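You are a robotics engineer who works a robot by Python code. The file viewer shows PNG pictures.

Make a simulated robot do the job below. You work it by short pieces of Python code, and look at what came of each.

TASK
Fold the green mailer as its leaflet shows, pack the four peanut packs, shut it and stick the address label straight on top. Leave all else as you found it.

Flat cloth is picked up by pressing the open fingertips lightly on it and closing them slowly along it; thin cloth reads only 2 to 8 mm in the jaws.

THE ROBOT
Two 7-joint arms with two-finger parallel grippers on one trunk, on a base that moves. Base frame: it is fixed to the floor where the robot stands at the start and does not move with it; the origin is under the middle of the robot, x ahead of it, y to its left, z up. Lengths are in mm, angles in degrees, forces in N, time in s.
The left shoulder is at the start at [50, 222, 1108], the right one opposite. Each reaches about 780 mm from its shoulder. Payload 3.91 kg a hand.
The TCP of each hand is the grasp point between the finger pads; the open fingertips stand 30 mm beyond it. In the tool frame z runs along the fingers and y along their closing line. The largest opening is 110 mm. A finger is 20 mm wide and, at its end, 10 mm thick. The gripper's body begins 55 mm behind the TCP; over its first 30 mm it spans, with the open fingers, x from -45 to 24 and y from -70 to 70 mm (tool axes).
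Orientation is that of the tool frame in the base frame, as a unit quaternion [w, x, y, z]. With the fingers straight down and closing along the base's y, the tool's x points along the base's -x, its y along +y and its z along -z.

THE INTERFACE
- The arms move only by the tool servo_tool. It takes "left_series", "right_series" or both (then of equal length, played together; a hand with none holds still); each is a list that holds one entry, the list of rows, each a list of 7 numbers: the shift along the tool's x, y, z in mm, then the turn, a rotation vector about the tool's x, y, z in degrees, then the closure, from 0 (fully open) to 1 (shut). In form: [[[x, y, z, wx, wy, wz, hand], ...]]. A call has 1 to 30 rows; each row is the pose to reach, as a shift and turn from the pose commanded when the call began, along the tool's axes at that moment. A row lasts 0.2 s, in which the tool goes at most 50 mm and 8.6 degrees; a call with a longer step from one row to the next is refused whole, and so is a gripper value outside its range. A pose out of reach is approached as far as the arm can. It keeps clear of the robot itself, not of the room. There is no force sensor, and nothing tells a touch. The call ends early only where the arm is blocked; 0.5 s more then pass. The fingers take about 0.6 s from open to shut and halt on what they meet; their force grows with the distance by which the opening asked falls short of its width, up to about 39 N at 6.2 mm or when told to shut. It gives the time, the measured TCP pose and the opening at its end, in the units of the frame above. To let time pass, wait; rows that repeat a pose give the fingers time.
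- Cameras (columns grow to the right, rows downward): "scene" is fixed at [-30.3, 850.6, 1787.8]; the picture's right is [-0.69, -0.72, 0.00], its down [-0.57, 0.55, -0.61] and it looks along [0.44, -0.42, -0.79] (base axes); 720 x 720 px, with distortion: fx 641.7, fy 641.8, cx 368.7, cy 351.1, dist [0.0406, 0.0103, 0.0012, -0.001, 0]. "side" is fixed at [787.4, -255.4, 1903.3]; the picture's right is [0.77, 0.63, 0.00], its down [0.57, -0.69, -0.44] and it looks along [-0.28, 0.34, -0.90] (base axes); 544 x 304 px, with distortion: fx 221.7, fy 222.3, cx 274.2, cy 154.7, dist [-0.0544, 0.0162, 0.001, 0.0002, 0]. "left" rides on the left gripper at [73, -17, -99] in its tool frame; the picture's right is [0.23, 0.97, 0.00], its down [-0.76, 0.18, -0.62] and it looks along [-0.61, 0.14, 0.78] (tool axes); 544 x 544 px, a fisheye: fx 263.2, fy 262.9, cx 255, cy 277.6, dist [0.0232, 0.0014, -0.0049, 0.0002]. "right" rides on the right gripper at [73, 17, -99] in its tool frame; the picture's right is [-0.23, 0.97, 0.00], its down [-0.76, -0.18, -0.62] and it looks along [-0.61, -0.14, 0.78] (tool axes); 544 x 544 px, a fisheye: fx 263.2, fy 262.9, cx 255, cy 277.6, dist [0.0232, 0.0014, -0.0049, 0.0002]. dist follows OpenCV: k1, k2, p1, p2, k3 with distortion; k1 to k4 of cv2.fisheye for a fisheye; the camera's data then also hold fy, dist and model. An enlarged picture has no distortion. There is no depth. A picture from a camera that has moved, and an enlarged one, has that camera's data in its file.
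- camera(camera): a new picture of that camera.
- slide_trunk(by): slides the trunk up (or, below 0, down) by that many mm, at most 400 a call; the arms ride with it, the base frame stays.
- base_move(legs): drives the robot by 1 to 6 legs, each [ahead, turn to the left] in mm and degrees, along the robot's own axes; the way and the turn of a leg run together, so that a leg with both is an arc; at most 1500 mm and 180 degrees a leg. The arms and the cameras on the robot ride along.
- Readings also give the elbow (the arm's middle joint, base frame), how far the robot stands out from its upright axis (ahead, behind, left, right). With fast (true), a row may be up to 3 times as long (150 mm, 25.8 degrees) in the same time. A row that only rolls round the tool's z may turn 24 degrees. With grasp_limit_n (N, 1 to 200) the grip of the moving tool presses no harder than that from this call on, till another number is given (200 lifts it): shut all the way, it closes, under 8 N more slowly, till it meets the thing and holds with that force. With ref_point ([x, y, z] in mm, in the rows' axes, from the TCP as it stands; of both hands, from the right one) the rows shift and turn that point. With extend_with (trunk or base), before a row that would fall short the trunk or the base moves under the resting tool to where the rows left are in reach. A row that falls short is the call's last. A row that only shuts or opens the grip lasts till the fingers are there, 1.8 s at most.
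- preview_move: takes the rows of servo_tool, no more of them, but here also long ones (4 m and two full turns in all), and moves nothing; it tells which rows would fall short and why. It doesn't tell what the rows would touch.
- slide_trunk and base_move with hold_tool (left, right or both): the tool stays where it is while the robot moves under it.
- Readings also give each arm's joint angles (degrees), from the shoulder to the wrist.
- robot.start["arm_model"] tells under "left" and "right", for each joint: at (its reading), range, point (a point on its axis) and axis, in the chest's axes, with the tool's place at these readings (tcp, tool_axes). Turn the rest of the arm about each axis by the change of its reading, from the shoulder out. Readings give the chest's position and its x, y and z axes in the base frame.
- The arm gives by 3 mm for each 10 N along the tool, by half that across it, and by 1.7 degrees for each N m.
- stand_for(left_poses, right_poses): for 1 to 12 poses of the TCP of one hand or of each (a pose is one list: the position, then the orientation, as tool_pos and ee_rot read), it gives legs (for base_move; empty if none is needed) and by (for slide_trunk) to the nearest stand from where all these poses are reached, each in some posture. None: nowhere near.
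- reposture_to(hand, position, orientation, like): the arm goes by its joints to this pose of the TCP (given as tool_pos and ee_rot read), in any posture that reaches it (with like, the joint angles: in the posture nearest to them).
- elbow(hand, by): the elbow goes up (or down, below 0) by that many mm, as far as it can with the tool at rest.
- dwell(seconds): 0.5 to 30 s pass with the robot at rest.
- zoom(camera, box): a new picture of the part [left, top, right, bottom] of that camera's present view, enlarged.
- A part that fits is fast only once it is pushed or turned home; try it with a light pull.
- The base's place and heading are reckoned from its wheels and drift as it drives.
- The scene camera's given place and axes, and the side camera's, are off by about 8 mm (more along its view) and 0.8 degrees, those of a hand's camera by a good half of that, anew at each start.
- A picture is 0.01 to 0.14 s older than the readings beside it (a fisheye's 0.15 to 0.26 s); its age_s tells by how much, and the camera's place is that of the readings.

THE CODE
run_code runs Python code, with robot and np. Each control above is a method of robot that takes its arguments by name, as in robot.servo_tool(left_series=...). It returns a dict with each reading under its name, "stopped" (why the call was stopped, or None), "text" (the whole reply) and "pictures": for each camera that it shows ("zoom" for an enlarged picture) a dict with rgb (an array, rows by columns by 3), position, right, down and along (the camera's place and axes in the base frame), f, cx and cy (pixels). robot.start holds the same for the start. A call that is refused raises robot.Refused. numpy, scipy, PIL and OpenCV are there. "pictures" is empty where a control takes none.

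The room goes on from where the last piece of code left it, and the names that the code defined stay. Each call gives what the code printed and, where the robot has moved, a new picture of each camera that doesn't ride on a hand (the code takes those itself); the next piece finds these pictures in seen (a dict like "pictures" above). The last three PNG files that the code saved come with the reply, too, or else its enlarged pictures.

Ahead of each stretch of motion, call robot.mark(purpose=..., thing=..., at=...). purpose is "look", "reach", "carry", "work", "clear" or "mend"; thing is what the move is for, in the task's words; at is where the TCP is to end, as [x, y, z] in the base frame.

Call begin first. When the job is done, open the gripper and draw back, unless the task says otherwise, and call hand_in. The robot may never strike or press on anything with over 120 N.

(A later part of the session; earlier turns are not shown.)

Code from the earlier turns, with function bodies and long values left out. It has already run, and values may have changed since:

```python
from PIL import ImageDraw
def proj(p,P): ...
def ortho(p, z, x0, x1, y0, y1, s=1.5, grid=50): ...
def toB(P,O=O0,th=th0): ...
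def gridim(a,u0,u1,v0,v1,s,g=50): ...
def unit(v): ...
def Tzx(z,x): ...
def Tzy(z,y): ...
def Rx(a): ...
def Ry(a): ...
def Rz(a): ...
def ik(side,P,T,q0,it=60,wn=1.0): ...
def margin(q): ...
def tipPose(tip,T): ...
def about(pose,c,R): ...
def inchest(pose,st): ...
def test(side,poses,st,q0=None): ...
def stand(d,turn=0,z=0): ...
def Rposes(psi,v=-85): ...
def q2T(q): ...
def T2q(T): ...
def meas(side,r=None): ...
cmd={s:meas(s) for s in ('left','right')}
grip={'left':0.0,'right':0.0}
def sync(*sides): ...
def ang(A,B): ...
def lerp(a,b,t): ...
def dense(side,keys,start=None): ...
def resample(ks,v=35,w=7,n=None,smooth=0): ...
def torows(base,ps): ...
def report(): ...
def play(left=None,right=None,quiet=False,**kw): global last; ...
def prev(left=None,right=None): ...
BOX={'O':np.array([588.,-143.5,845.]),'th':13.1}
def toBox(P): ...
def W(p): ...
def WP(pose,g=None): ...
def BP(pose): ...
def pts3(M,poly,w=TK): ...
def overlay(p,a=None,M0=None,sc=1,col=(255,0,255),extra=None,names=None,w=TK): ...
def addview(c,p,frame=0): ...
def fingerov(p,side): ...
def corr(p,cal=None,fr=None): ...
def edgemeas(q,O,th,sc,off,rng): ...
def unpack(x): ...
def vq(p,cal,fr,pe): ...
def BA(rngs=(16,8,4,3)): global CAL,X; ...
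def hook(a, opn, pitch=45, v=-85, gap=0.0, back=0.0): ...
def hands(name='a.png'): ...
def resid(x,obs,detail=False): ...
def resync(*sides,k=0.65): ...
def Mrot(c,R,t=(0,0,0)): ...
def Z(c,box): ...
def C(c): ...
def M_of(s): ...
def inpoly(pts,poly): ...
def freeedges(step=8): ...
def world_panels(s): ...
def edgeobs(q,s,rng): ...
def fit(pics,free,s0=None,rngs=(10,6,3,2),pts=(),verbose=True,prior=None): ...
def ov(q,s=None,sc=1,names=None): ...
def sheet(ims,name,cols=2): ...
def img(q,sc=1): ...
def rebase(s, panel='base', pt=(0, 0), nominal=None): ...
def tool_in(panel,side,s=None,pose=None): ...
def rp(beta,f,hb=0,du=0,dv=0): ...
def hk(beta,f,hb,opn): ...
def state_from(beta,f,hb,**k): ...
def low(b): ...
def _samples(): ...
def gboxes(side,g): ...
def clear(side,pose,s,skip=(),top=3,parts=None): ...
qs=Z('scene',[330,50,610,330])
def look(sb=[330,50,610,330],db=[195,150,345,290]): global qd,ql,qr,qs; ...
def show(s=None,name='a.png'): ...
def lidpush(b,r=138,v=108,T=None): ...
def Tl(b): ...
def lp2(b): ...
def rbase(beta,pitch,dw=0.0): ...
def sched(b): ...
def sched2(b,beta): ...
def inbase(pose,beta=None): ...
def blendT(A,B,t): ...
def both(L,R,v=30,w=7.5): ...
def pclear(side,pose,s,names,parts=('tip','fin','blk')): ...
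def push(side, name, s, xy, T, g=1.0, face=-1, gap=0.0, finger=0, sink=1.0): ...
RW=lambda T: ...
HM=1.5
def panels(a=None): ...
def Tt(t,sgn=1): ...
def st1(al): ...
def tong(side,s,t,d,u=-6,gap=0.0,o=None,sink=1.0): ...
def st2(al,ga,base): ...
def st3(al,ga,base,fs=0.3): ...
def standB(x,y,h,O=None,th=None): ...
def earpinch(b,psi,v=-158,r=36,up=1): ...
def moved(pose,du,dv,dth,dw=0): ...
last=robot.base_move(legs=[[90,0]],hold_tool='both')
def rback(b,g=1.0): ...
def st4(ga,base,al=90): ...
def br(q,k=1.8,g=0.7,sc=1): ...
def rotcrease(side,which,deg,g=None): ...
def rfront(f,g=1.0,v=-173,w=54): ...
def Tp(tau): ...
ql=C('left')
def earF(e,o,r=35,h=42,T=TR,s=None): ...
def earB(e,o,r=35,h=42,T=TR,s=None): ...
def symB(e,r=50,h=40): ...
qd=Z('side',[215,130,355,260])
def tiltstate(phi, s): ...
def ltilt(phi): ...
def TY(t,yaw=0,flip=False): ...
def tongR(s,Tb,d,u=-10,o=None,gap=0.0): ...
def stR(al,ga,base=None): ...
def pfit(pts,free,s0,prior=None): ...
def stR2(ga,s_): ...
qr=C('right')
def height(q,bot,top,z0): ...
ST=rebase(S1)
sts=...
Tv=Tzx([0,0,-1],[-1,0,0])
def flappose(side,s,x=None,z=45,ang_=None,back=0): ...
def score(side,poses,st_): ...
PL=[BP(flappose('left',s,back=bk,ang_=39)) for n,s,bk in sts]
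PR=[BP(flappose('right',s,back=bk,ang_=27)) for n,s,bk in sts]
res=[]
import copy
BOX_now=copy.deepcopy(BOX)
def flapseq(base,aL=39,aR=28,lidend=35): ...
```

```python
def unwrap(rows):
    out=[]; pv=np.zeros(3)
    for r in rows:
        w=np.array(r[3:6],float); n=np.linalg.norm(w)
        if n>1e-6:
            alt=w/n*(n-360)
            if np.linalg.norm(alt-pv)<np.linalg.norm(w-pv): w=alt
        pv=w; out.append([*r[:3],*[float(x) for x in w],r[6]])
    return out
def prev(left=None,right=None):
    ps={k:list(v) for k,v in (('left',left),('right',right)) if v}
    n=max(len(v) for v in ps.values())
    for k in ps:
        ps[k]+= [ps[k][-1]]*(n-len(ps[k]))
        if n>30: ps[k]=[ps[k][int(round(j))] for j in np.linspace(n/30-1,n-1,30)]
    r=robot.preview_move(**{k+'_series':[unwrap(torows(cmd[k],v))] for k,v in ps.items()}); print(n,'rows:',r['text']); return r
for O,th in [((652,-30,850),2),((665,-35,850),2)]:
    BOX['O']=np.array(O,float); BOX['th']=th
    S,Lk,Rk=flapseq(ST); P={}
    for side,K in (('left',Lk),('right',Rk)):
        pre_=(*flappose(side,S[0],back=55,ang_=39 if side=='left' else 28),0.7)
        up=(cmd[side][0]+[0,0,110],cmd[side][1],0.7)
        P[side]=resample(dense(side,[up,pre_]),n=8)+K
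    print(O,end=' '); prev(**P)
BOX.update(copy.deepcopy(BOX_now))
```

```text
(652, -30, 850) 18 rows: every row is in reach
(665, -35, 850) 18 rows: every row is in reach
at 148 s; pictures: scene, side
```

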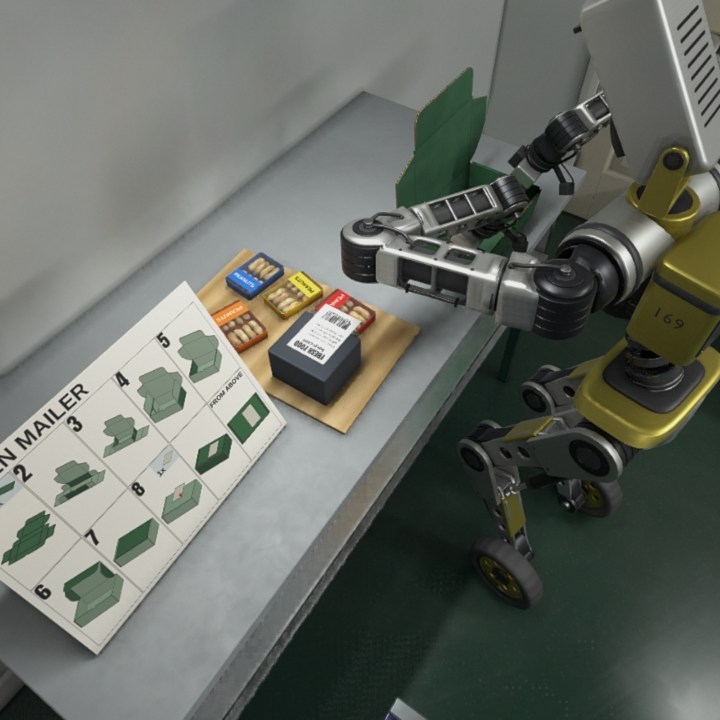

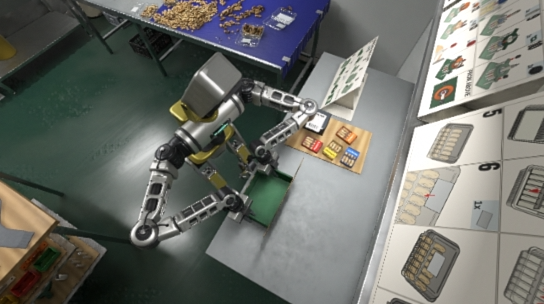

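```python
NEW={'O':np.array([657.,-32,850]),'th':2.0}
def frame_state(k,s=ST):   # box part-way to the new place, as a state in the present frame
    O=BOX['O']+(NEW['O']-BOX['O'])*k; t=toBox(O); return dict(s,tx=t[0],ty=t[1],rz=(NEW['th']-BOX['th'])*k)
def carried(pose,k):
    s=frame_state(k); Pb,Tb=BP(pose); R=Rz(s['rz']); return WP((R@Pb+[s['tx'],s['ty'],0],R@Tb),pose[2])
SN=frame_state(1.0)
Rwait=(*flappose('right',SN,back=75,ang_=28),1-30/110)
Pr,Tr=cmd['right']
rk=[(Pr+[0,0,0]-80*Tr[:,2]*[0.4,0.4,1],Tr,1-30/110),lerp((W([0,-235,205]),Tr,1-30/110),(W([0,-235,205]),Rwait[1],1-30/110),0.45),Rwait]
pr=resample(dense('right',rk),v=32,w=8,smooth=1)
L0=(cmd['left'][0]+[0,0,2.3],cmd['left'][1],1.0)
ks=[0,0,0,0.1,0.3,0.55,0.8,0.95,1.0]
pl=[carried(L0,k) for k in ks]
PACK={'red':(581.5,321.5,6.4),'orange':(695.1,487.2,-3.7),'yellow':(685.8,361.8,88.3),'blue':(778.4,383.1,96.3)}
def Tyaw(a): return Rz(a)@Tv
def gpose(name,off=0,dz=0,o=84):
    x,y,a=PACK[name]; return (np.array([x+off*np.cos(np.radians(a)),y+off*np.sin(np.radians(a)),892.5+dz]),Tyaw(a),1-o/110)
Le=pl[-1]; Lo=(Le[0],Le[1],1-24/110)
hov=gpose('red',24,dz=62)
lk=[(Le[0]+[-15,0,88],blendT(Le[1],hov[1],0.3),1-26/110),(np.array([612,230,990.]),hov[1],1-60/110),(hov[0]+[0,-8,25],hov[1],hov[2]),hov]
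pl2=[Lo]+resample(dense('left',lk,start=Lo),v=38,w=8,smooth=1)
for i,p in enumerate(pr): print('R',toBox(p[0]).round(),clear('right',p,frame_state(ks[min(i,len(ks)-1)]),top=1))
for p in pl2: print('L',p[0].round(),clear('left',p,SN,top=1))
prev(left=pl+pl2,right=pr)
```

```text
R [ -25. -117.   78.] [(5.3, 'fin-', 'sR')]
R [ -29. -122.  107.] [(7.6, 'tip+', 'iR')]
R [ -26. -140.  132.] [(22.3, 'tip+', 'sR')]
R [ -21. -159.  149.] [(42.2, 'tip+', 'sR')]
R [ -16. -177.  163.] [(62.1, 'tip+', 'sR')]
R [ -11. -195.  176.] [(84.8, 'tip+', 'sR')]
R [  -3. -209.  188.] [(92.4, 'body', 'flR')]
R [  10. -216.  197.] [(90.6, 'body', 'flR')]
R [  22. -223.  207.] [(91.2, 'body', 'flR')]
R [  35. -231.  216.] [(83.5, 'fin+', 'flR')]
R [  53. -230.  223.] [(69.2, 'fin+', 'flR')]
R [  71. -228.  229.] [(52.4, 'tip+', 'flR')]
R [  90. -227.  236.] [(35.0, 'tip+', 'flR')]
R [ 108. -225.  242.] [(23.0, 'tip+', 'flR')]
R [ 127. -223.  248.] [(24.6, 'tip+', 'flR')]
R [ 145. -221.  255.] [(32.9, 'tip+', 'flR')]
L [639.  90. 896.] [(4.8, 'blk-', 'iL')]
L [633.  90. 931.] [(5.1, 'fin-', 'iL')]
L [627.  94. 965.] [(5.0, 'tip-', 'iL')]
L [621. 124. 985.] [(25.0, 'tip-', 'sL')]
L [618. 160. 987.] [(45.7, 'tip-', 'sL')]
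L [615. 196. 988.] [(74.1, 'tip-', 'sL')]
L [612. 232. 988.] [(83.7, 'body', 'flL')]
L [609. 268. 985.] [(99.7, 'body', 'flL')]
L [606. 303. 979.] [(99.0, 'tip+', 'table')]
L [605. 324. 954.] [(74.5, 'tip+', 'table')]
19 rows: every row is in reach
at 148 s; pictures: scene, side
```

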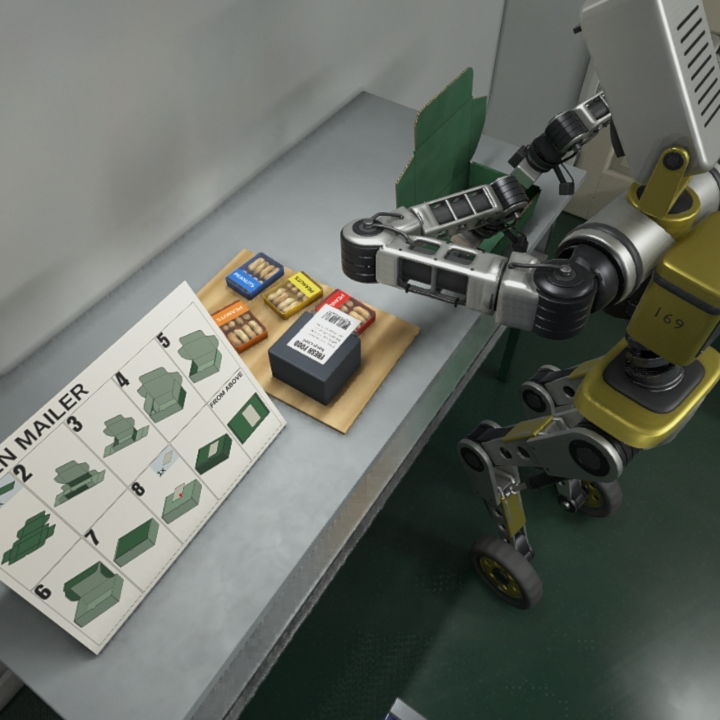

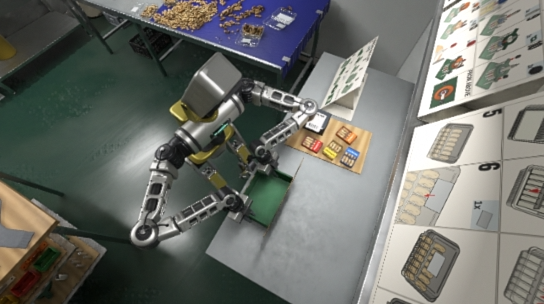

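```python
robot.mark(purpose='carry',thing='green mailer',at=Le[0].tolist())
play(left=pl+[Lo],right=pr[:10])
robot.mark(purpose='reach',thing='red peanut pack',at=gpose('red',24)[0].tolist())
play(left=pl2[1:],right=pr[10:])
BOX.update(NEW)
look([330,40,620,330],[245,150,365,270])
S1=fit([qs,qd],['tx','ty','rz','f','b','lid'],dict(ST,tx=0,ty=0,rz=0),rngs=(8,5,3,2))
def packov(q,names,z=879,im=None):
    im=im or img(q); d=ImageDraw.Draw(im)
    for n in names:
        x,y,a=PACK[n][:3]; c=[np.array([x,y,z if len(PACK[n])<4 else PACK[n][3]])+Rz(a)@np.array([i*50,j*33.5,0]) for i,j in ((1,1),(1,-1),(-1,-1),(-1,1),(1,1))]
        c=np.vstack([np.linspace(p,q_,8) for p,q_ in zip(c,c[1:])]); d.line([tuple(p) for p in proj(q,c)],fill=(255,0,255))
    return im
sheet([ov(qs,S1,0.75),ov(qd,S1),packov(ql,PACK),ov(qr,S1)],'a.png')
ortho(ql,879,500,720,250,430,s=3).save('b.png')
```

```text
t 150.9 rows 10
 left: pos [640.1  90.3 896.9] box [ 93.2 123.4  46.9] d [1.1 0.2 1.1] da 0.2 w 23.7 q [  88   33  -96  114 -120   82  -94]
 right: pos [ 658.2 -269.2 1065.4] box [  33.7 -231.6  215.4] d [-1.1 -0.9 -0.9] da 0.3 w 29.3 q [ 116   53 -100   87  -67   93  -98]
t 153.2 rows 9
 left: pos [605.1 325.1 954.4] box [109.4 360.2 104.4] d [-0.   1.  -0.1] da 0.2 w 84.2 q [  92   66  -85  104  -88   96 -135]
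 right: pos [ 763.9 -237.2 1103.8] box [ 143.8 -223.1  253.8] d [-1.3 -1.6 -0.8] da 0.5 w 29.3 q [108  20 -99  20 -52 109 -82]
n [130, 53] tx=-5.4(0.3) ty=9.0(0.2) rz=-0.4(0.1) f=88.1(0.2) b=87.3(0.5) lid=-4.2(0.7)
at 153 s; pictures: scene, side, a.png, b.png
```

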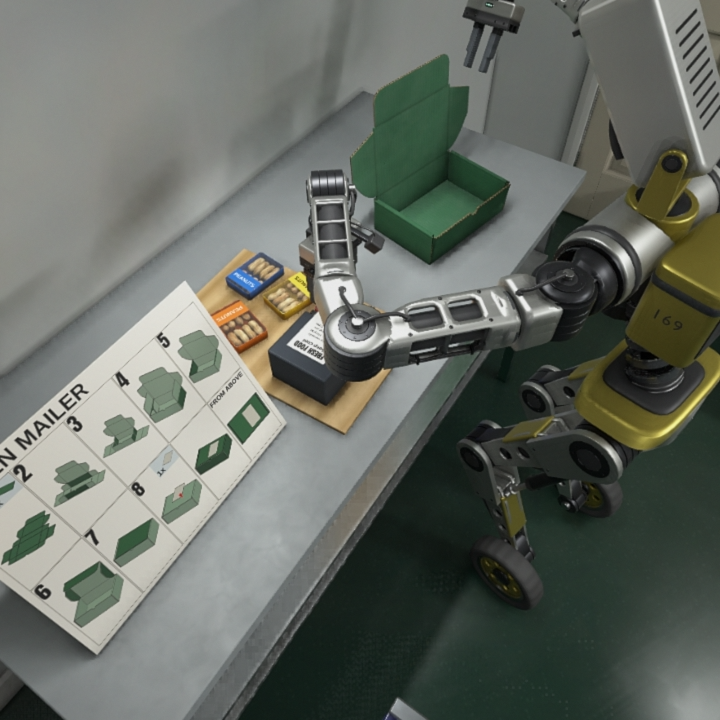

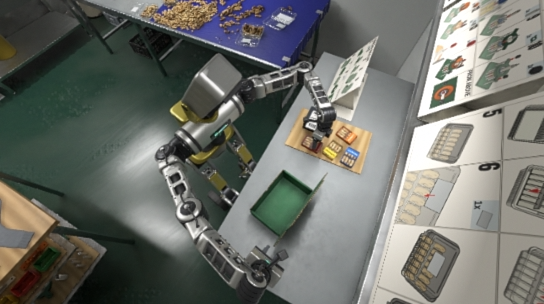

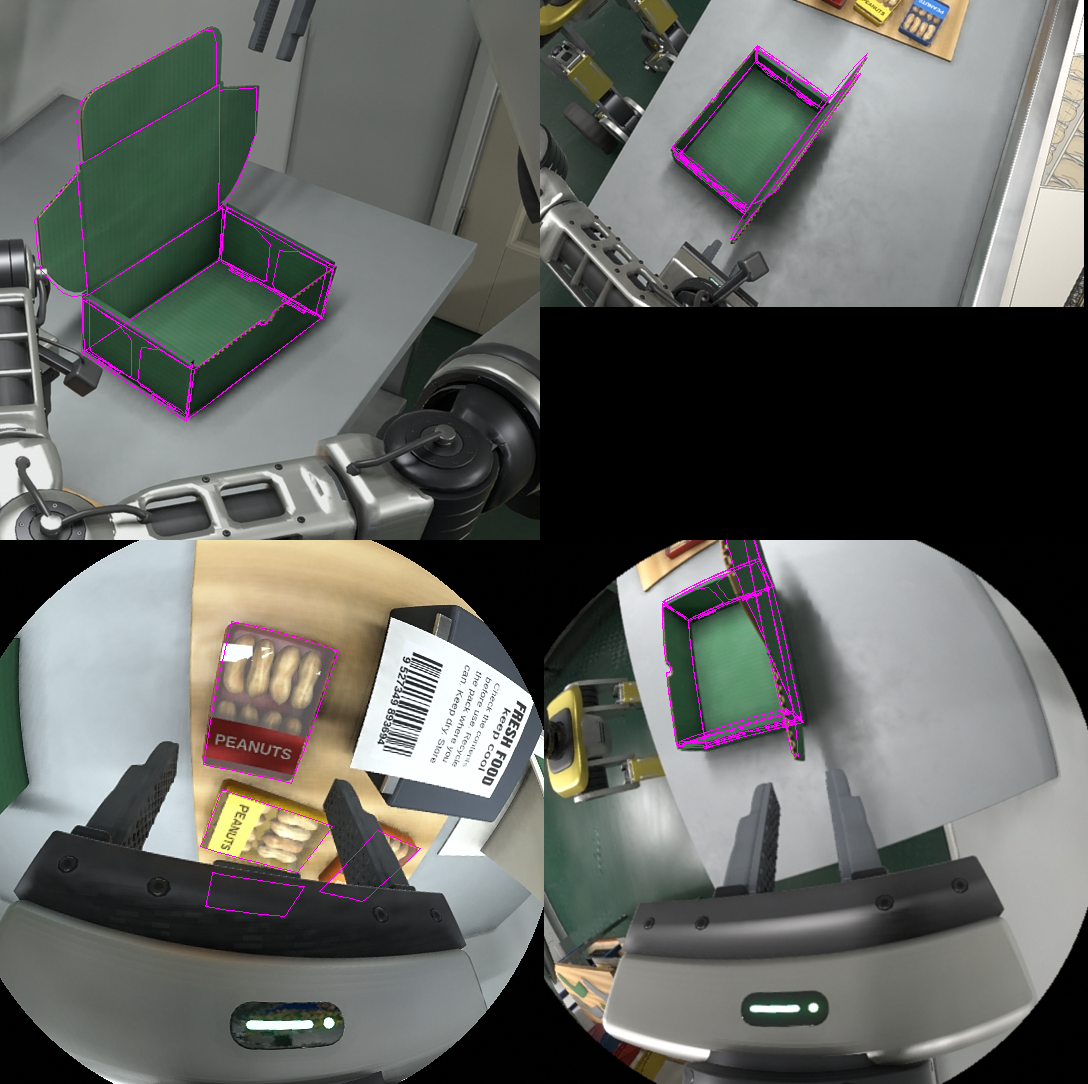

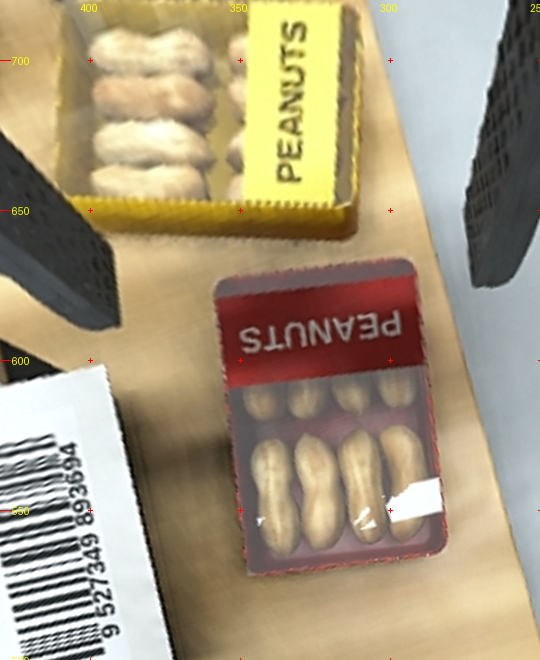

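```python
S0_=dict(ST,tx=0,ty=0,rz=0,f=84.6,b=85,lid=0)
sheet([ov(qs,S0_),ov(qd,S0_,1.3)],'a.png')
for t0 in (0,4):
    S1=fit([qs,qd],['tx','ty','rz'],dict(S0_,ty=t0),rngs=(4,3,2))
SRn=fit([qr],['tx','ty','rz'],S0_,rngs=(4,3,2))
zt=Z('scene',[440,150,515,225]); qlab=ql; zl=Z('left',[340,55,544,290])
sheet([br(zt),img(zl)],'b.png')
```

```text
n [136, 50] tx=-0.8(0.1) ty=2.6(0.2) rz=-0.4(0.1)
n [136, 49] tx=-0.8(0.1) ty=2.6(0.2) rz=-0.4(0.1)
n [58] tx=-1.1(0.2) ty=4.6(0.3) rz=-0.9(0.1)
at 153 s; pictures: a.png, b.png
```

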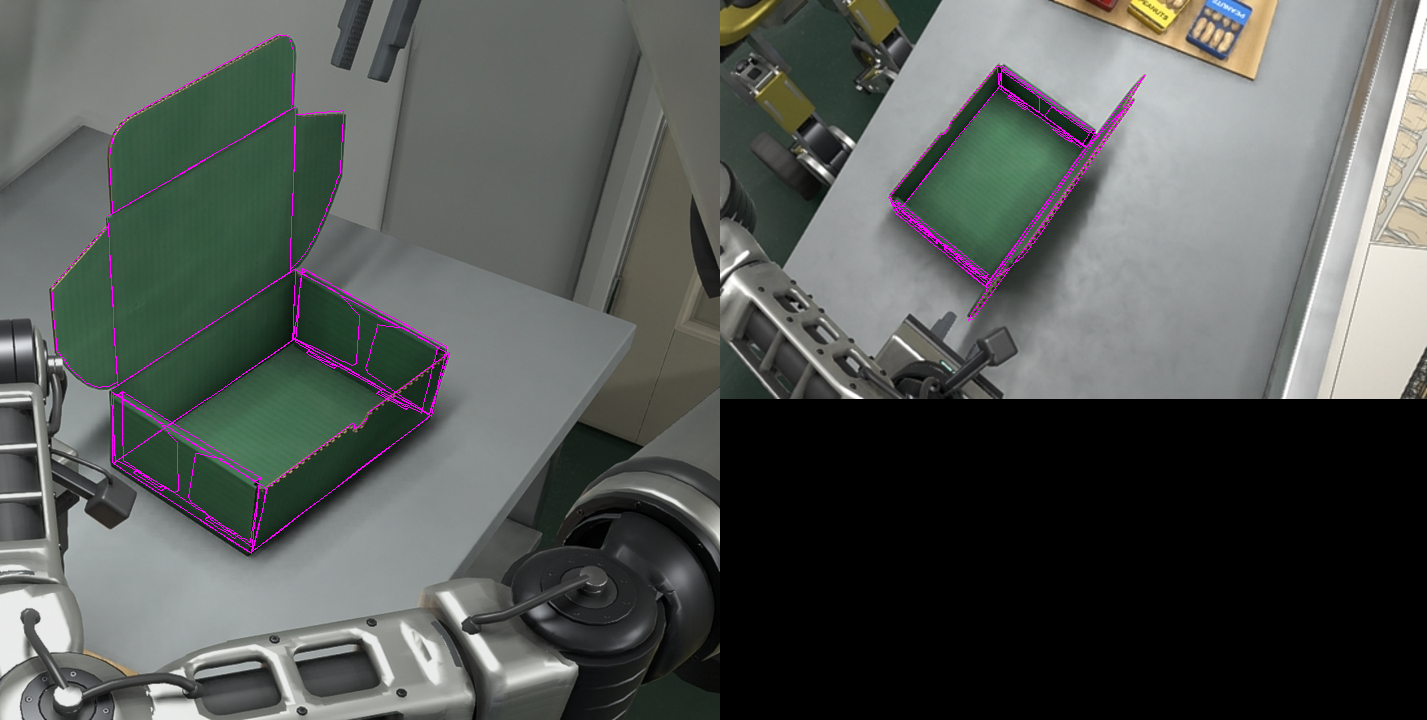

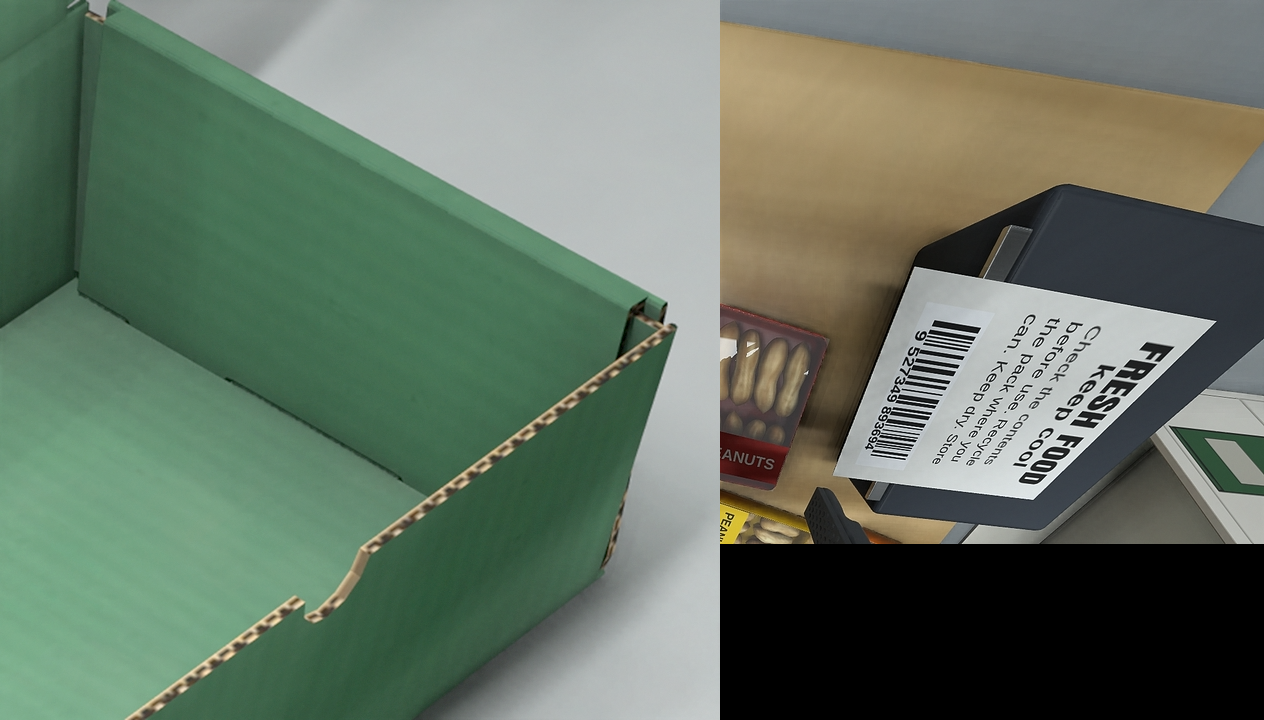

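```python
ST=rebase(S1)
PACK['red']=(581.5,320.0,6.4)
def pick(name,off=0):
    g=gpose(name,off); robot.mark(purpose='reach',thing=name+' peanut pack',at=g[0].tolist())
    c=(g[0],g[1],1-62.5/110)
    return play(left=resample(dense('left',[(g[0]+[0,0,14],g[1],g[2]),g]),v=24)+[c])
def carry(name,u,v,w,via,go=True):
    P,T=cmd['left']; g=grip['left']; Tb=RW(Tv)
    ks=[(P+via[0],T,g),(W([-25,215,140]),blendT(T,Tb,via[1]),g),(W([u-4,v+12,136]),Tb,g),(W([u,v,100]),Tb,g)]
    end=(W([u,v,w]),Tb,g)
    p=resample(dense('left',ks),v=42,w=8.3,smooth=2)+resample(dense('left',[(W([u,v,w+9]),Tb,g)],start=ks[-1]),v=28)+[end,(end[0],Tb,1-80/110)]
    if not go: return p
    robot.mark(purpose='carry',thing=name+' peanut pack',at=end[0].tolist()); return play(left=p)
pick('red',24)
p=carry('red',22,-42,36.6,([-3,-14,105],0.8),go=False)
for x in p: print(toBox(x[0]).round(),clear('left',x,ST,top=1))
prev(left=p)
ql=C('left'); img(ql).save('a.png')
```

```text
t 155.2 rows 4
 left: pos [606.6 321.9 893.5] box [-39.7 352.6  43.5] d [ 1.2 -0.8  1. ] da 0.1 w 67.2 q [  86   66  -90  105  -92   87 -135]
 right: pos [ 763.9 -237.2 1103.8] box [ 102.  -210.7  253.8] d [-0.9 -1.8 -0.8] da 0.5 w 29.3 q [108  21 -99  21 -52 108 -82]
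[-42. 348.  83.] [(53.1, 'tip+', 'table')]
[-43. 337. 122.] [(92.0, 'tip+', 'table')]
[-39. 304. 142.] [(103.4, 'body', 'flL')]
[-33. 263. 143.] [(80.9, 'body', 'flL')]
[-26. 223. 141.] [(65.8, 'tip-', 'sL')]
[-19. 183. 140.] [(35.6, 'tip-', 'sL')]
[-12. 142. 139.] [(30.5, 'tip-', 'iL')]
[ -5. 102. 138.] [(30.7, 'tip+', 'sL')]
[  2.  62. 137.] [(31.5, 'tip+', 'iL')]
[  9.  22. 135.] [(40.0, 'body', 'lid')]
[ 16. -18. 129.] [(32.4, 'body', 'lid')]
[ 22. -42. 100.] [(24.2, 'body', 'lid')]
[ 22. -42.  73.] [(21.9, 'body', 'lid')]
[ 22. -42.  46.] [(12.6, 'tip+', 'base')]
[ 22. -42.  37.] [(3.6, 'tip+', 'base')]
[ 22. -42.  37.] [(3.6, 'tip+', 'base')]
16 rows: every row is in reach
at 155 s; pictures: scene, side, a.png
```

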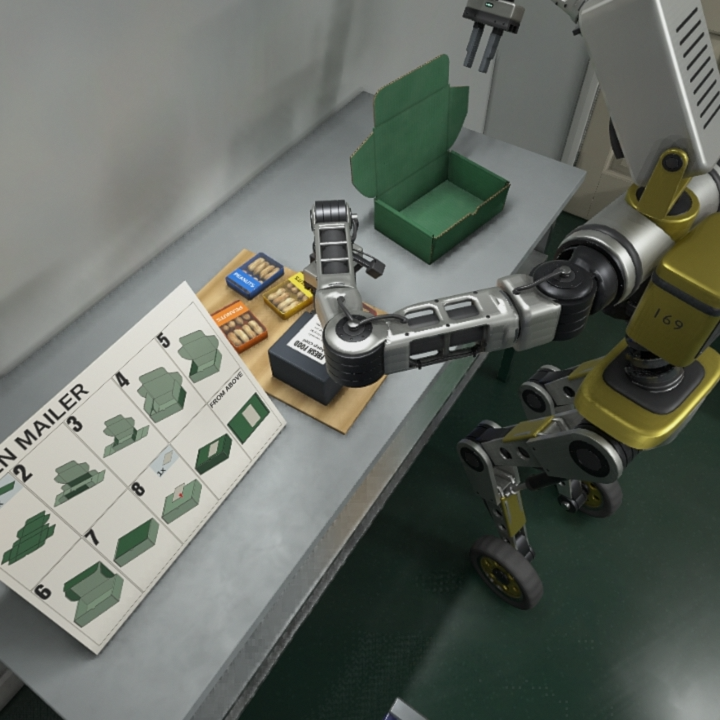

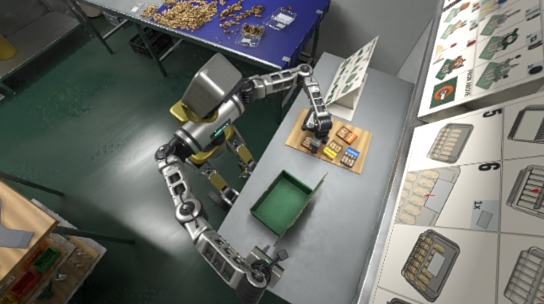

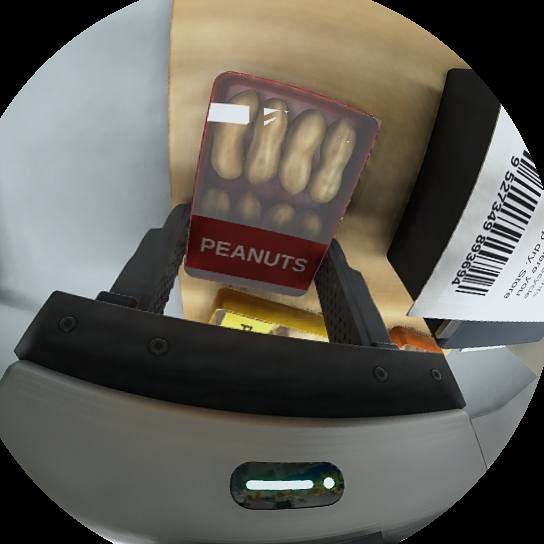

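```python
def tohover(name,mid=0.35,go=True):
    P,T=cmd['left']; g=grip['left']; b=toBox(P); hov=gpose(name,0,dz=50)
    ks=[(W([b[0]-4,b[1],128]),T,g),(W([-20,215,140]),blendT(T,hov[1],mid),hov[2]),(hov[0]+[-6,-14,40],hov[1],hov[2]),hov]
    p=resample(dense('left',ks),v=44,w=8.3,smooth=2)
    if not go: return p
    robot.mark(purpose='reach',thing=name+' peanut pack',at=gpose(name)[0].tolist()); return play(left=p)
carry('red',22,-42,36.6,([-3,-14,105],0.8))
qa=C('left')
p=tohover('orange',go=False)
print([ (x[0].round().tolist(),clear('left',x,ST,top=1)[0][0]) for x in p]); prev(left=p)
img(qa).save('a.png')
```

```text
t 158.9 rows 16
 left: pos [678.6 -72.3 886. ] box [ 21.3 -43.4  36. ] d [-0.7 -1.4 -0.6] da 0.3 w 79.9 q [  87   -6  -92   55  -91   87 -117]
 right: pos [ 764.2 -237.5 1104.2] box [ 102.3 -211.   254.2] d [-0.6 -2.1 -0.4] da 0.5 w 29.3 q [108  20 -99  19 -52 109 -83]
[([677.0, -71.0, 930.0], 17.4), ([672.0, -49.0, 964.0], 31.9), ([664.0, -8.0, 977.0], 39.2), ([657.0, 34.0, 983.0], 24.1), ([649.0, 77.0, 985.0], 35.0), ([645.0, 120.0, 986.0], 28.6), ([642.0, 163.0, 987.0], 33.3), ([644.0, 207.0, 988.0], 56.2), ([647.0, 250.0, 988.0], 61.8), ([652.0, 293.0, 987.0], 88.4), ([661.0, 336.0, 986.0], 106.1), ([670.0, 378.0, 984.0], 104.4), ([679.0, 421.0, 981.0], 101.3), ([688.0, 462.0, 973.0], 93.3), ([695.0, 487.0, 942.0], 62.5)]
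15 rows: left hand would fall short: row 14, 15 (row 14: joint 7 at its end (1 is at the shoulder); short by 23.0 mm and 1.0 degrees; another posture of the arm reaches the last pose; with extend_with the robot looks for a place from which the rows are in reach)
at 159 s; pictures: scene, side, a.png
```

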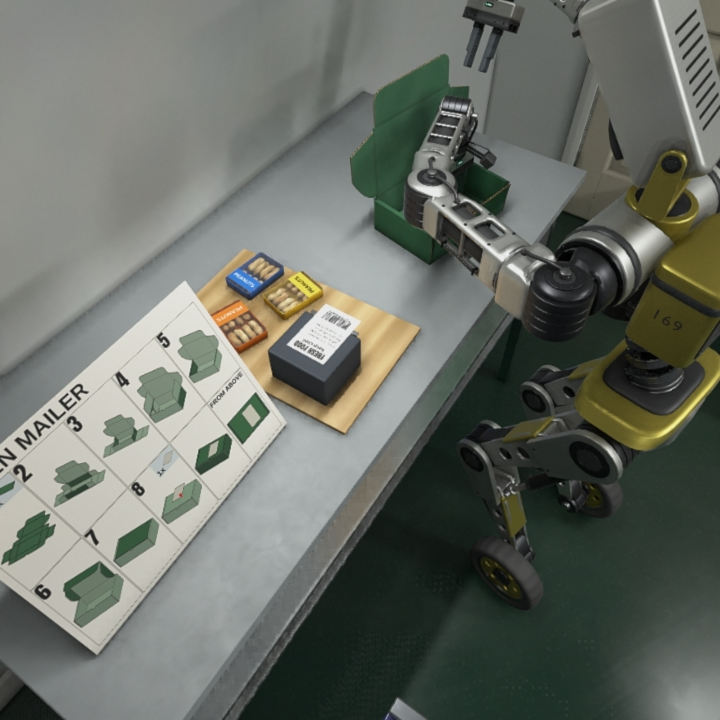

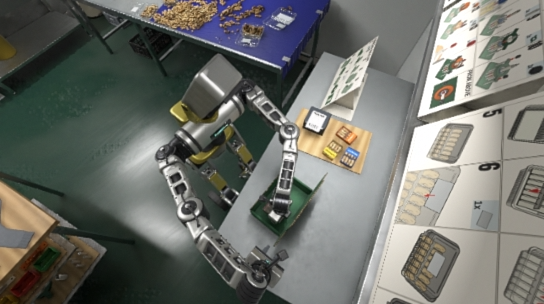

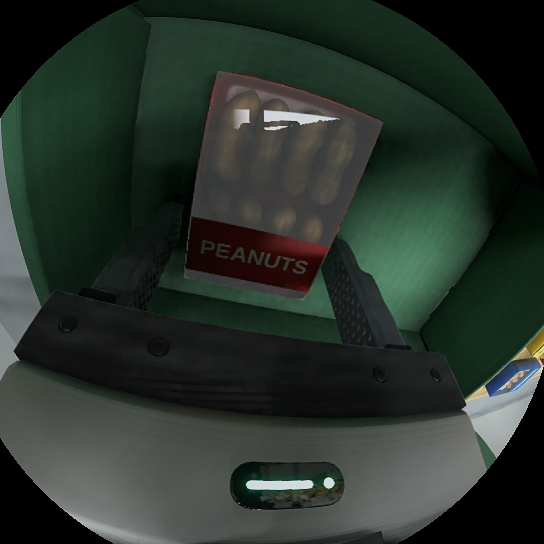

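```python
for a in (0,2,4,6,8):
    PACK['orange']=(695.1,486.0,a); p=tohover('orange',go=False)+[gpose('orange')]
    r=prev(left=p)
    if 'every row' in r['text']: break
print(a)
```

```text
16 rows: left hand would fall short: row 14, 15, 16 (row 14: joint 7 at its end (1 is at the shoulder); short by 7.0 mm and 0.0 degrees; another posture of the arm reaches the last pose; with extend_with the robot looks for a place from which the rows are in reach)
16 rows: left hand would fall short: row 15, 16 (row 15: joint 7 at its end (1 is at the shoulder); short by 36.0 mm and 0.0 degrees; another posture of the arm reaches the last pose; with extend_with the robot looks for a place from which the rows are in reach)
16 rows: left hand would fall short: row 15, 16 (row 15: joint 7 at its end (1 is at the shoulder); short by 24.0 mm and 0.0 degrees; another posture of the arm reaches the last pose; with extend_with the robot looks for a place from which the rows are in reach)
16 rows: left hand would fall short: row 15, 16 (row 15: joint 7 at its end (1 is at the shoulder); short by 10.0 mm and 0.0 degrees; another posture of the arm reaches the last pose; with extend_with the robot looks for a place from which the rows are in reach)
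16 rows: every row is in reach
8
at 159 s; pictures: scene, side
```

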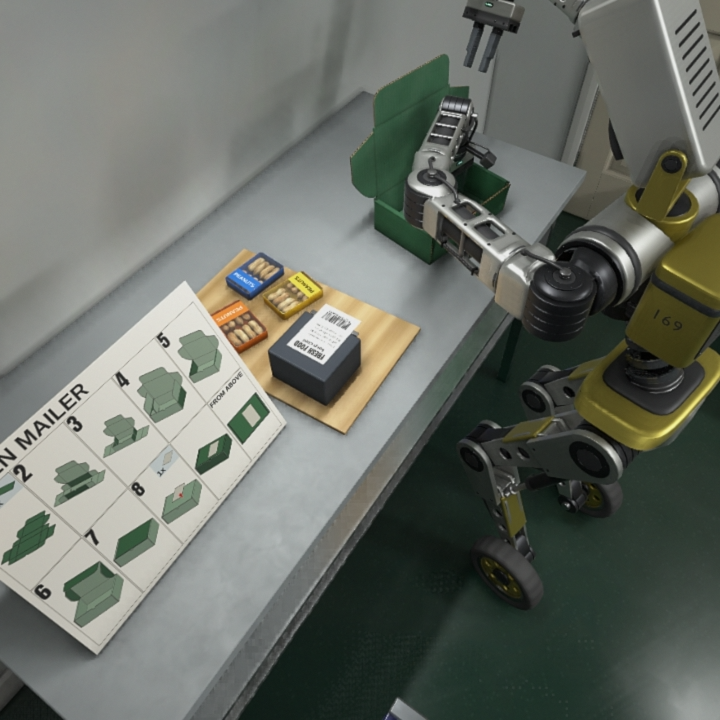

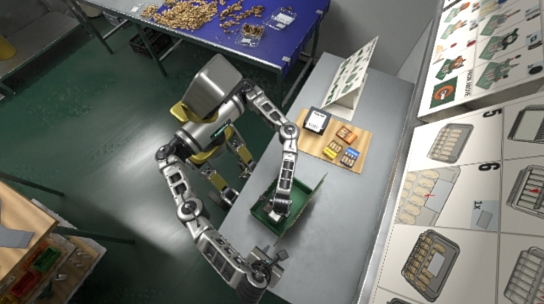

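```python
PACK['orange']=(695.1,486.0,-3.7)
def gpose(name,off=0,dz=0,o=84,pitch=0):
    x,y,a=PACK[name][:3]; T=Rz(a)@Ry(-pitch)@Tv
    tip=np.array([x+off*np.cos(np.radians(a)),y+off*np.sin(np.radians(a)),862.5+dz+10*np.sin(np.radians(pitch))*0.7])
    return (tip-30*T[:,2],T,1-o/110)
def tohover(name,mid=0.35,go=True,**kw):
    P,T=cmd['left']; g=grip['left']; b=toBox(P); hov=gpose(name,dz=50,**kw)
    ks=[(W([b[0]-4,b[1],128]),T,g),(W([-20,215,140]),blendT(T,hov[1],mid),hov[2]),(hov[0]+[-6,-14,40],hov[1],hov[2]),hov]
    p=resample(dense('left',ks),v=44,w=8.3,smooth=2)
    if not go: return p
    robot.mark(purpose='reach',thing=name+' peanut pack',at=gpose(name,**kw)[0].tolist()); return play(left=p)
for off,pi in [(-20,0),(0,10),(-15,10),(-22,13)]:
    p=tohover('orange',go=False,off=off,pitch=pi)+[gpose('orange',off=off,pitch=pi)]
    print(off,pi,end=' '); r=prev(left=p)
    P,T,g=p[-1]; print('  cam low corner',(P+T@[102,-17,-82]).round(),'body',(P+T@[24,0,-55]).round())
```

```text
-20 0 16 rows: left hand would fall short: row 14, 15, 16 (row 14: joint 7 at its end (1 is at the shoulder); short by 14.0 mm and 0.0 degrees; another posture of the arm reaches the last pose; with extend_with the robot looks for a place from which the rows are in reach)
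  cam low corner [572. 477. 974.] body [651. 489. 948.]
0 10 16 rows: left hand would fall short: row 14, 15, 16 (row 14: joint 7 at its end (1 is at the shoulder); short by 4.0 mm and 1.0 degrees; another posture of the arm reaches the last pose; with extend_with the robot looks for a place from which the rows are in reach)
  cam low corner [574. 477. 956.] body [657. 488. 943.]
-15 10 16 rows: left hand would fall short: row 15, 16 (row 15: joint 7 at its end (1 is at the shoulder); short by 40.0 mm and 0.0 degrees; another posture of the arm reaches the last pose; with extend_with the robot looks for a place from which the rows are in reach)
  cam low corner [559. 478. 956.] body [642. 489. 943.]
-22 13 16 rows: left hand would fall short: row 15, 16 (row 15: joint 7 at its end (1 is at the shoulder); short by 30.0 mm and 1.0 degrees; another posture of the arm reaches the last pose; with extend_with the robot looks for a place from which the rows are in reach)
  cam low corner [548. 478. 950.] body [631. 490. 941.]
at 159 s; pictures: scene, side
```

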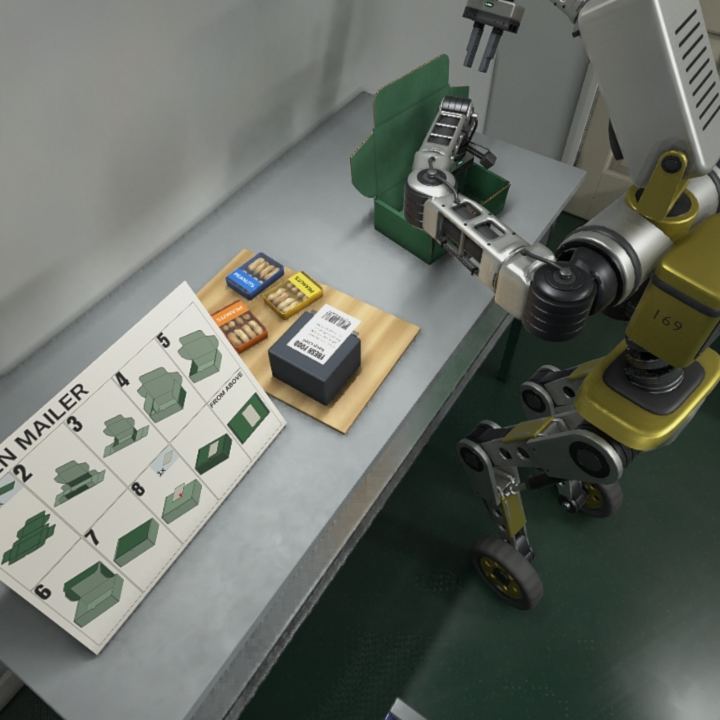

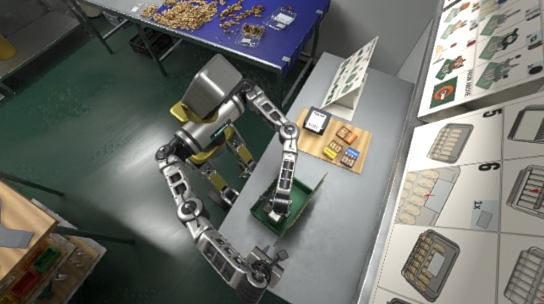

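```python
PACK['orange']=(695.1,486.0,-3.7); PACK['orangeL']=(695.1,486.0,86.3)
p=tohover('orangeL',mid=0.45,go=False,o=110)
print([ (x[0].round().tolist(),clear('left',x,ST,top=1)[0]) for x in p]); r=prev(left=p+[gpose('orangeL',o=110)])
```

```text
[([677.0, -71.0, 930.0], (17.4, 'fin-', 'iR')), ([672.0, -49.0, 964.0], (28.4, 'body', 'lid')), ([664.0, -8.0, 977.0], (29.6, 'body', 'lid')), ([657.0, 34.0, 983.0], (23.9, 'tip+', 'iL')), ([649.0, 76.0, 985.0], (31.8, 'body', 'lid')), ([645.0, 120.0, 986.0], (28.3, 'tip-', 'iL')), ([642.0, 163.0, 987.0], (27.0, 'body', 'flL')), ([644.0, 206.0, 988.0], (38.5, 'blk-', 'flL')), ([647.0, 249.0, 988.0], (59.6, 'blk-', 'flL')), ([652.0, 292.0, 987.0], (92.8, 'blk-', 'flL')), ([661.0, 335.0, 986.0], (106.1, 'tip+', 'table')), ([670.0, 377.0, 984.0], (104.4, 'tip+', 'table')), ([679.0, 420.0, 981.0], (101.3, 'tip+', 'table')), ([688.0, 461.0, 973.0], (93.3, 'tip+', 'table')), ([695.0, 486.0, 942.0], (62.5, 'tip+', 'table'))]
16 rows: every row is in reach
at 159 s; pictures: scene, side
```

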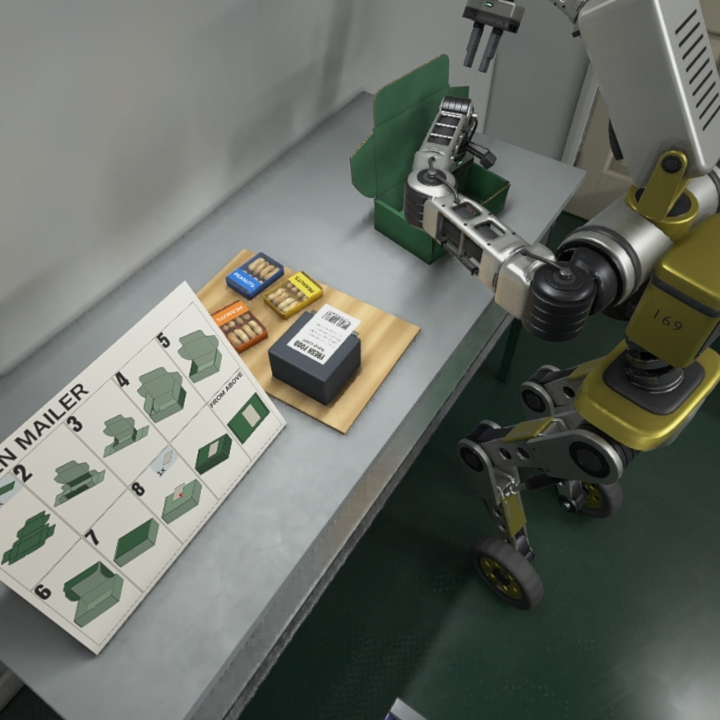

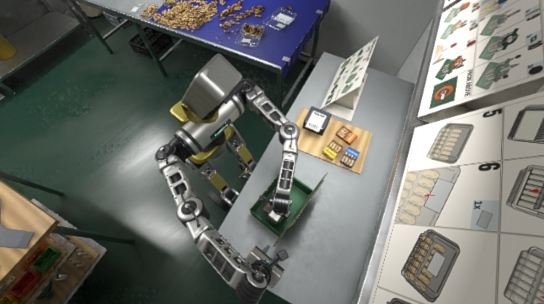

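```python
low=gpose('orangeL',dz=27,o=110)
robot.mark(purpose='reach',thing='orange peanut pack',at=gpose('orangeL')[0].tolist())
play(left=p+[low])
ql=C('left')
a=packov(ql,['orange']); b=ortho(ql,879,625,765,440,530,s=4,grid=10)
sheet([a,b],'a.png')
P,T=meas('left'); print([ (P+T@[0,y,30]).round(1) for y in (-55,55)], [proj(ql,P+T@[10,y,30]).round() for y in (-55,55)])
```

```text
t 162.6 rows 16
 left: pos [693.8 484.9 920. ] box [ 52.1 513.1  70. ] d [-1.3 -1.1  0.5] da 0.2 w 108.6 q [ 90  58 -90  58 -90  90 -94]
 right: pos [ 763.9 -237.  1103.5] box [ 102.  -210.5  253.5] d [-0.9 -1.6 -1.1] da 0.5 w 29.3 q [108  20 -99  20 -52 108 -82]
[array([748.7, 481.5, 890.1]), array([638.9, 488.2, 889.9])] [array([[157., 194.]]), array([[355., 238.]])]
at 163 s; pictures: scene, side, a.png
```

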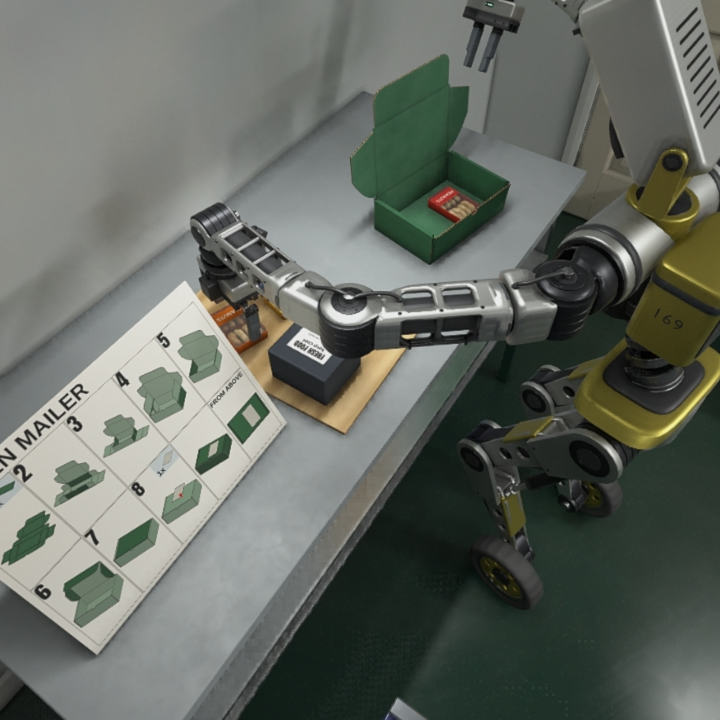

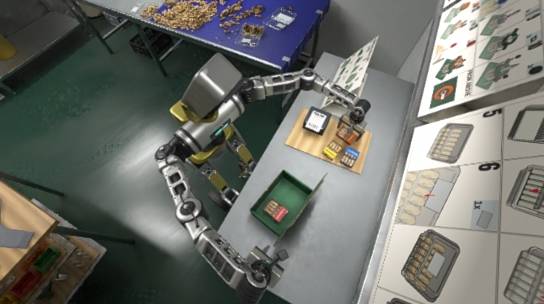

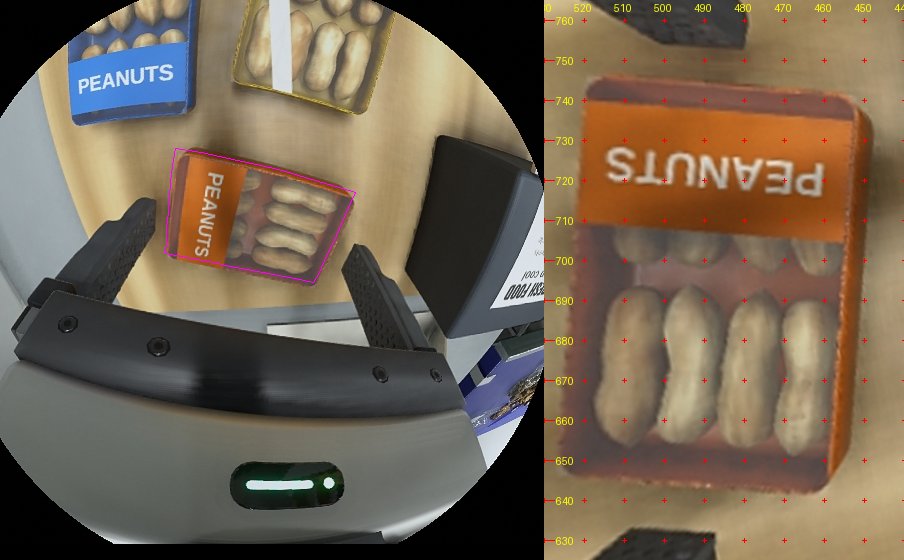

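```python
def pick(name,o=84,w=62.5,**kw):
    g=gpose(name,o=o,**kw); robot.mark(purpose='reach',thing=name.rstrip('L')+' peanut pack',at=g[0].tolist())
    ks=[(g[0]+[0,0,13],g[1],g[2]),g] if cmd['left'][0][2]-g[0][2]>30 else [g]
    return play(left=resample(dense('left',ks),v=22)+[(g[0],g[1],1-w/110)])
def carry(name,u,v,w,via,go=True,yaw=0,o=80):
    P,T=cmd['left']; g=grip['left']; Tb=RW(Rz(yaw)@Tv)
    ks=[(P+via[0],T,g),(W([-20,225,140]),blendT(T,Tb,via[1]),g),(W([u-4,v+12,138]),Tb,g),(W([u,v,110]),Tb,g)]
    end=(W([u,v,w]),Tb,g)
    p=resample(dense('left',ks),v=42,w=8.3,smooth=2)+resample(dense('left',[(W([u,v,w+9]),Tb,g)],start=ks[-1]),v=28)+[end,(end[0],Tb,1-o/110)]
    if not go: return p
    robot.mark(purpose='carry',thing=name+' peanut pack',at=end[0].tolist()); return play(left=p)
pick('orangeL',o=110,w=95)
args=('orange',-1,42,36.8,([-3,-6,100],0.8))
p=carry(*args,go=False,yaw=90,o=108)
print([ (toBox(x[0]).round().tolist(),clear('left',x,ST,top=1)[0]) for x in p]); r=prev(left=p)
if 'every row' in r['text'] and 96<last['left_grip_width']<102:
    carry(*args,yaw=90,o=108)
ql=C('left'); img(ql).save('a.png')
```

```text
t 163.9 rows 3
 left: pos [694.7 483.7 892.9] box [ 52.9 511.9  42.9] d [-0.5 -2.3  0.4] da 0.3 w 98.9 q [ 87  57 -90  57 -90  87 -94]
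 right: pos [ 763.9 -236.9 1103.4] box [ 102.  -210.4  253.4] d [-0.9 -1.5 -1.2] da 0.5 w 29.3 q [108  20 -99  20 -52 108 -82]
[([52.0, 512.0, 82.0], (52.4, 'tip+', 'table')), ([48.0, 497.0, 117.0], (87.2, 'tip+', 'table')), ([39.0, 462.0, 133.0], (103.5, 'tip+', 'table')), ([29.0, 424.0, 139.0], (109.2, 'tip+', 'table')), ([20.0, 385.0, 141.0], (111.4, 'tip+', 'table')), ([10.0, 347.0, 141.0], (84.0, 'cam', 'flL')), ([2.0, 308.0, 141.0], (66.4, 'cam', 'flL')), ([-6.0, 268.0, 140.0], (66.7, 'cam', 'flL')), ([-11.0, 229.0, 140.0], (45.6, 'body', 'flL')), ([-13.0, 189.0, 140.0], (36.3, 'blk-', 'flL')), ([-13.0, 149.0, 139.0], (33.5, 'tip-', 'sL')), ([-10.0, 109.0, 138.0], (29.2, 'tip+', 'iL')), ([-6.0, 69.0, 134.0], (29.5, 'blk-', 'lid')), ([-1.0, 42.0, 110.0], (22.5, 'blk-', 'lid')), ([-1.0, 42.0, 89.0], (20.6, 'blk-', 'lid')), ([-1.0, 42.0, 67.0], (18.8, 'blk-', 'lid')), ([-1.0, 42.0, 46.0], (12.8, 'tip+', 'base')), ([-1.0, 42.0, 37.0], (3.8, 'tip+', 'base')), ([-1.0, 42.0, 37.0], (3.8, 'tip+', 'base'))]
19 rows: every row is in reach
t 168.0 rows 19
 left: pos [654.2  11.5 887.6] box [-0.7 41.  37.6] d [ 0.3 -1.   0.8] da 0.3 w 108.0 q [ 88  13 -93  80 -91  86 -21]
 right: pos [ 763.8 -236.9 1103.4] box [ 101.9 -210.3  253.4] d [-1.  -1.5 -1.2] da 0.5 w 29.3 q [108  21 -99  21 -52 108 -82]
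at 168 s; pictures: scene, side, a.png
```

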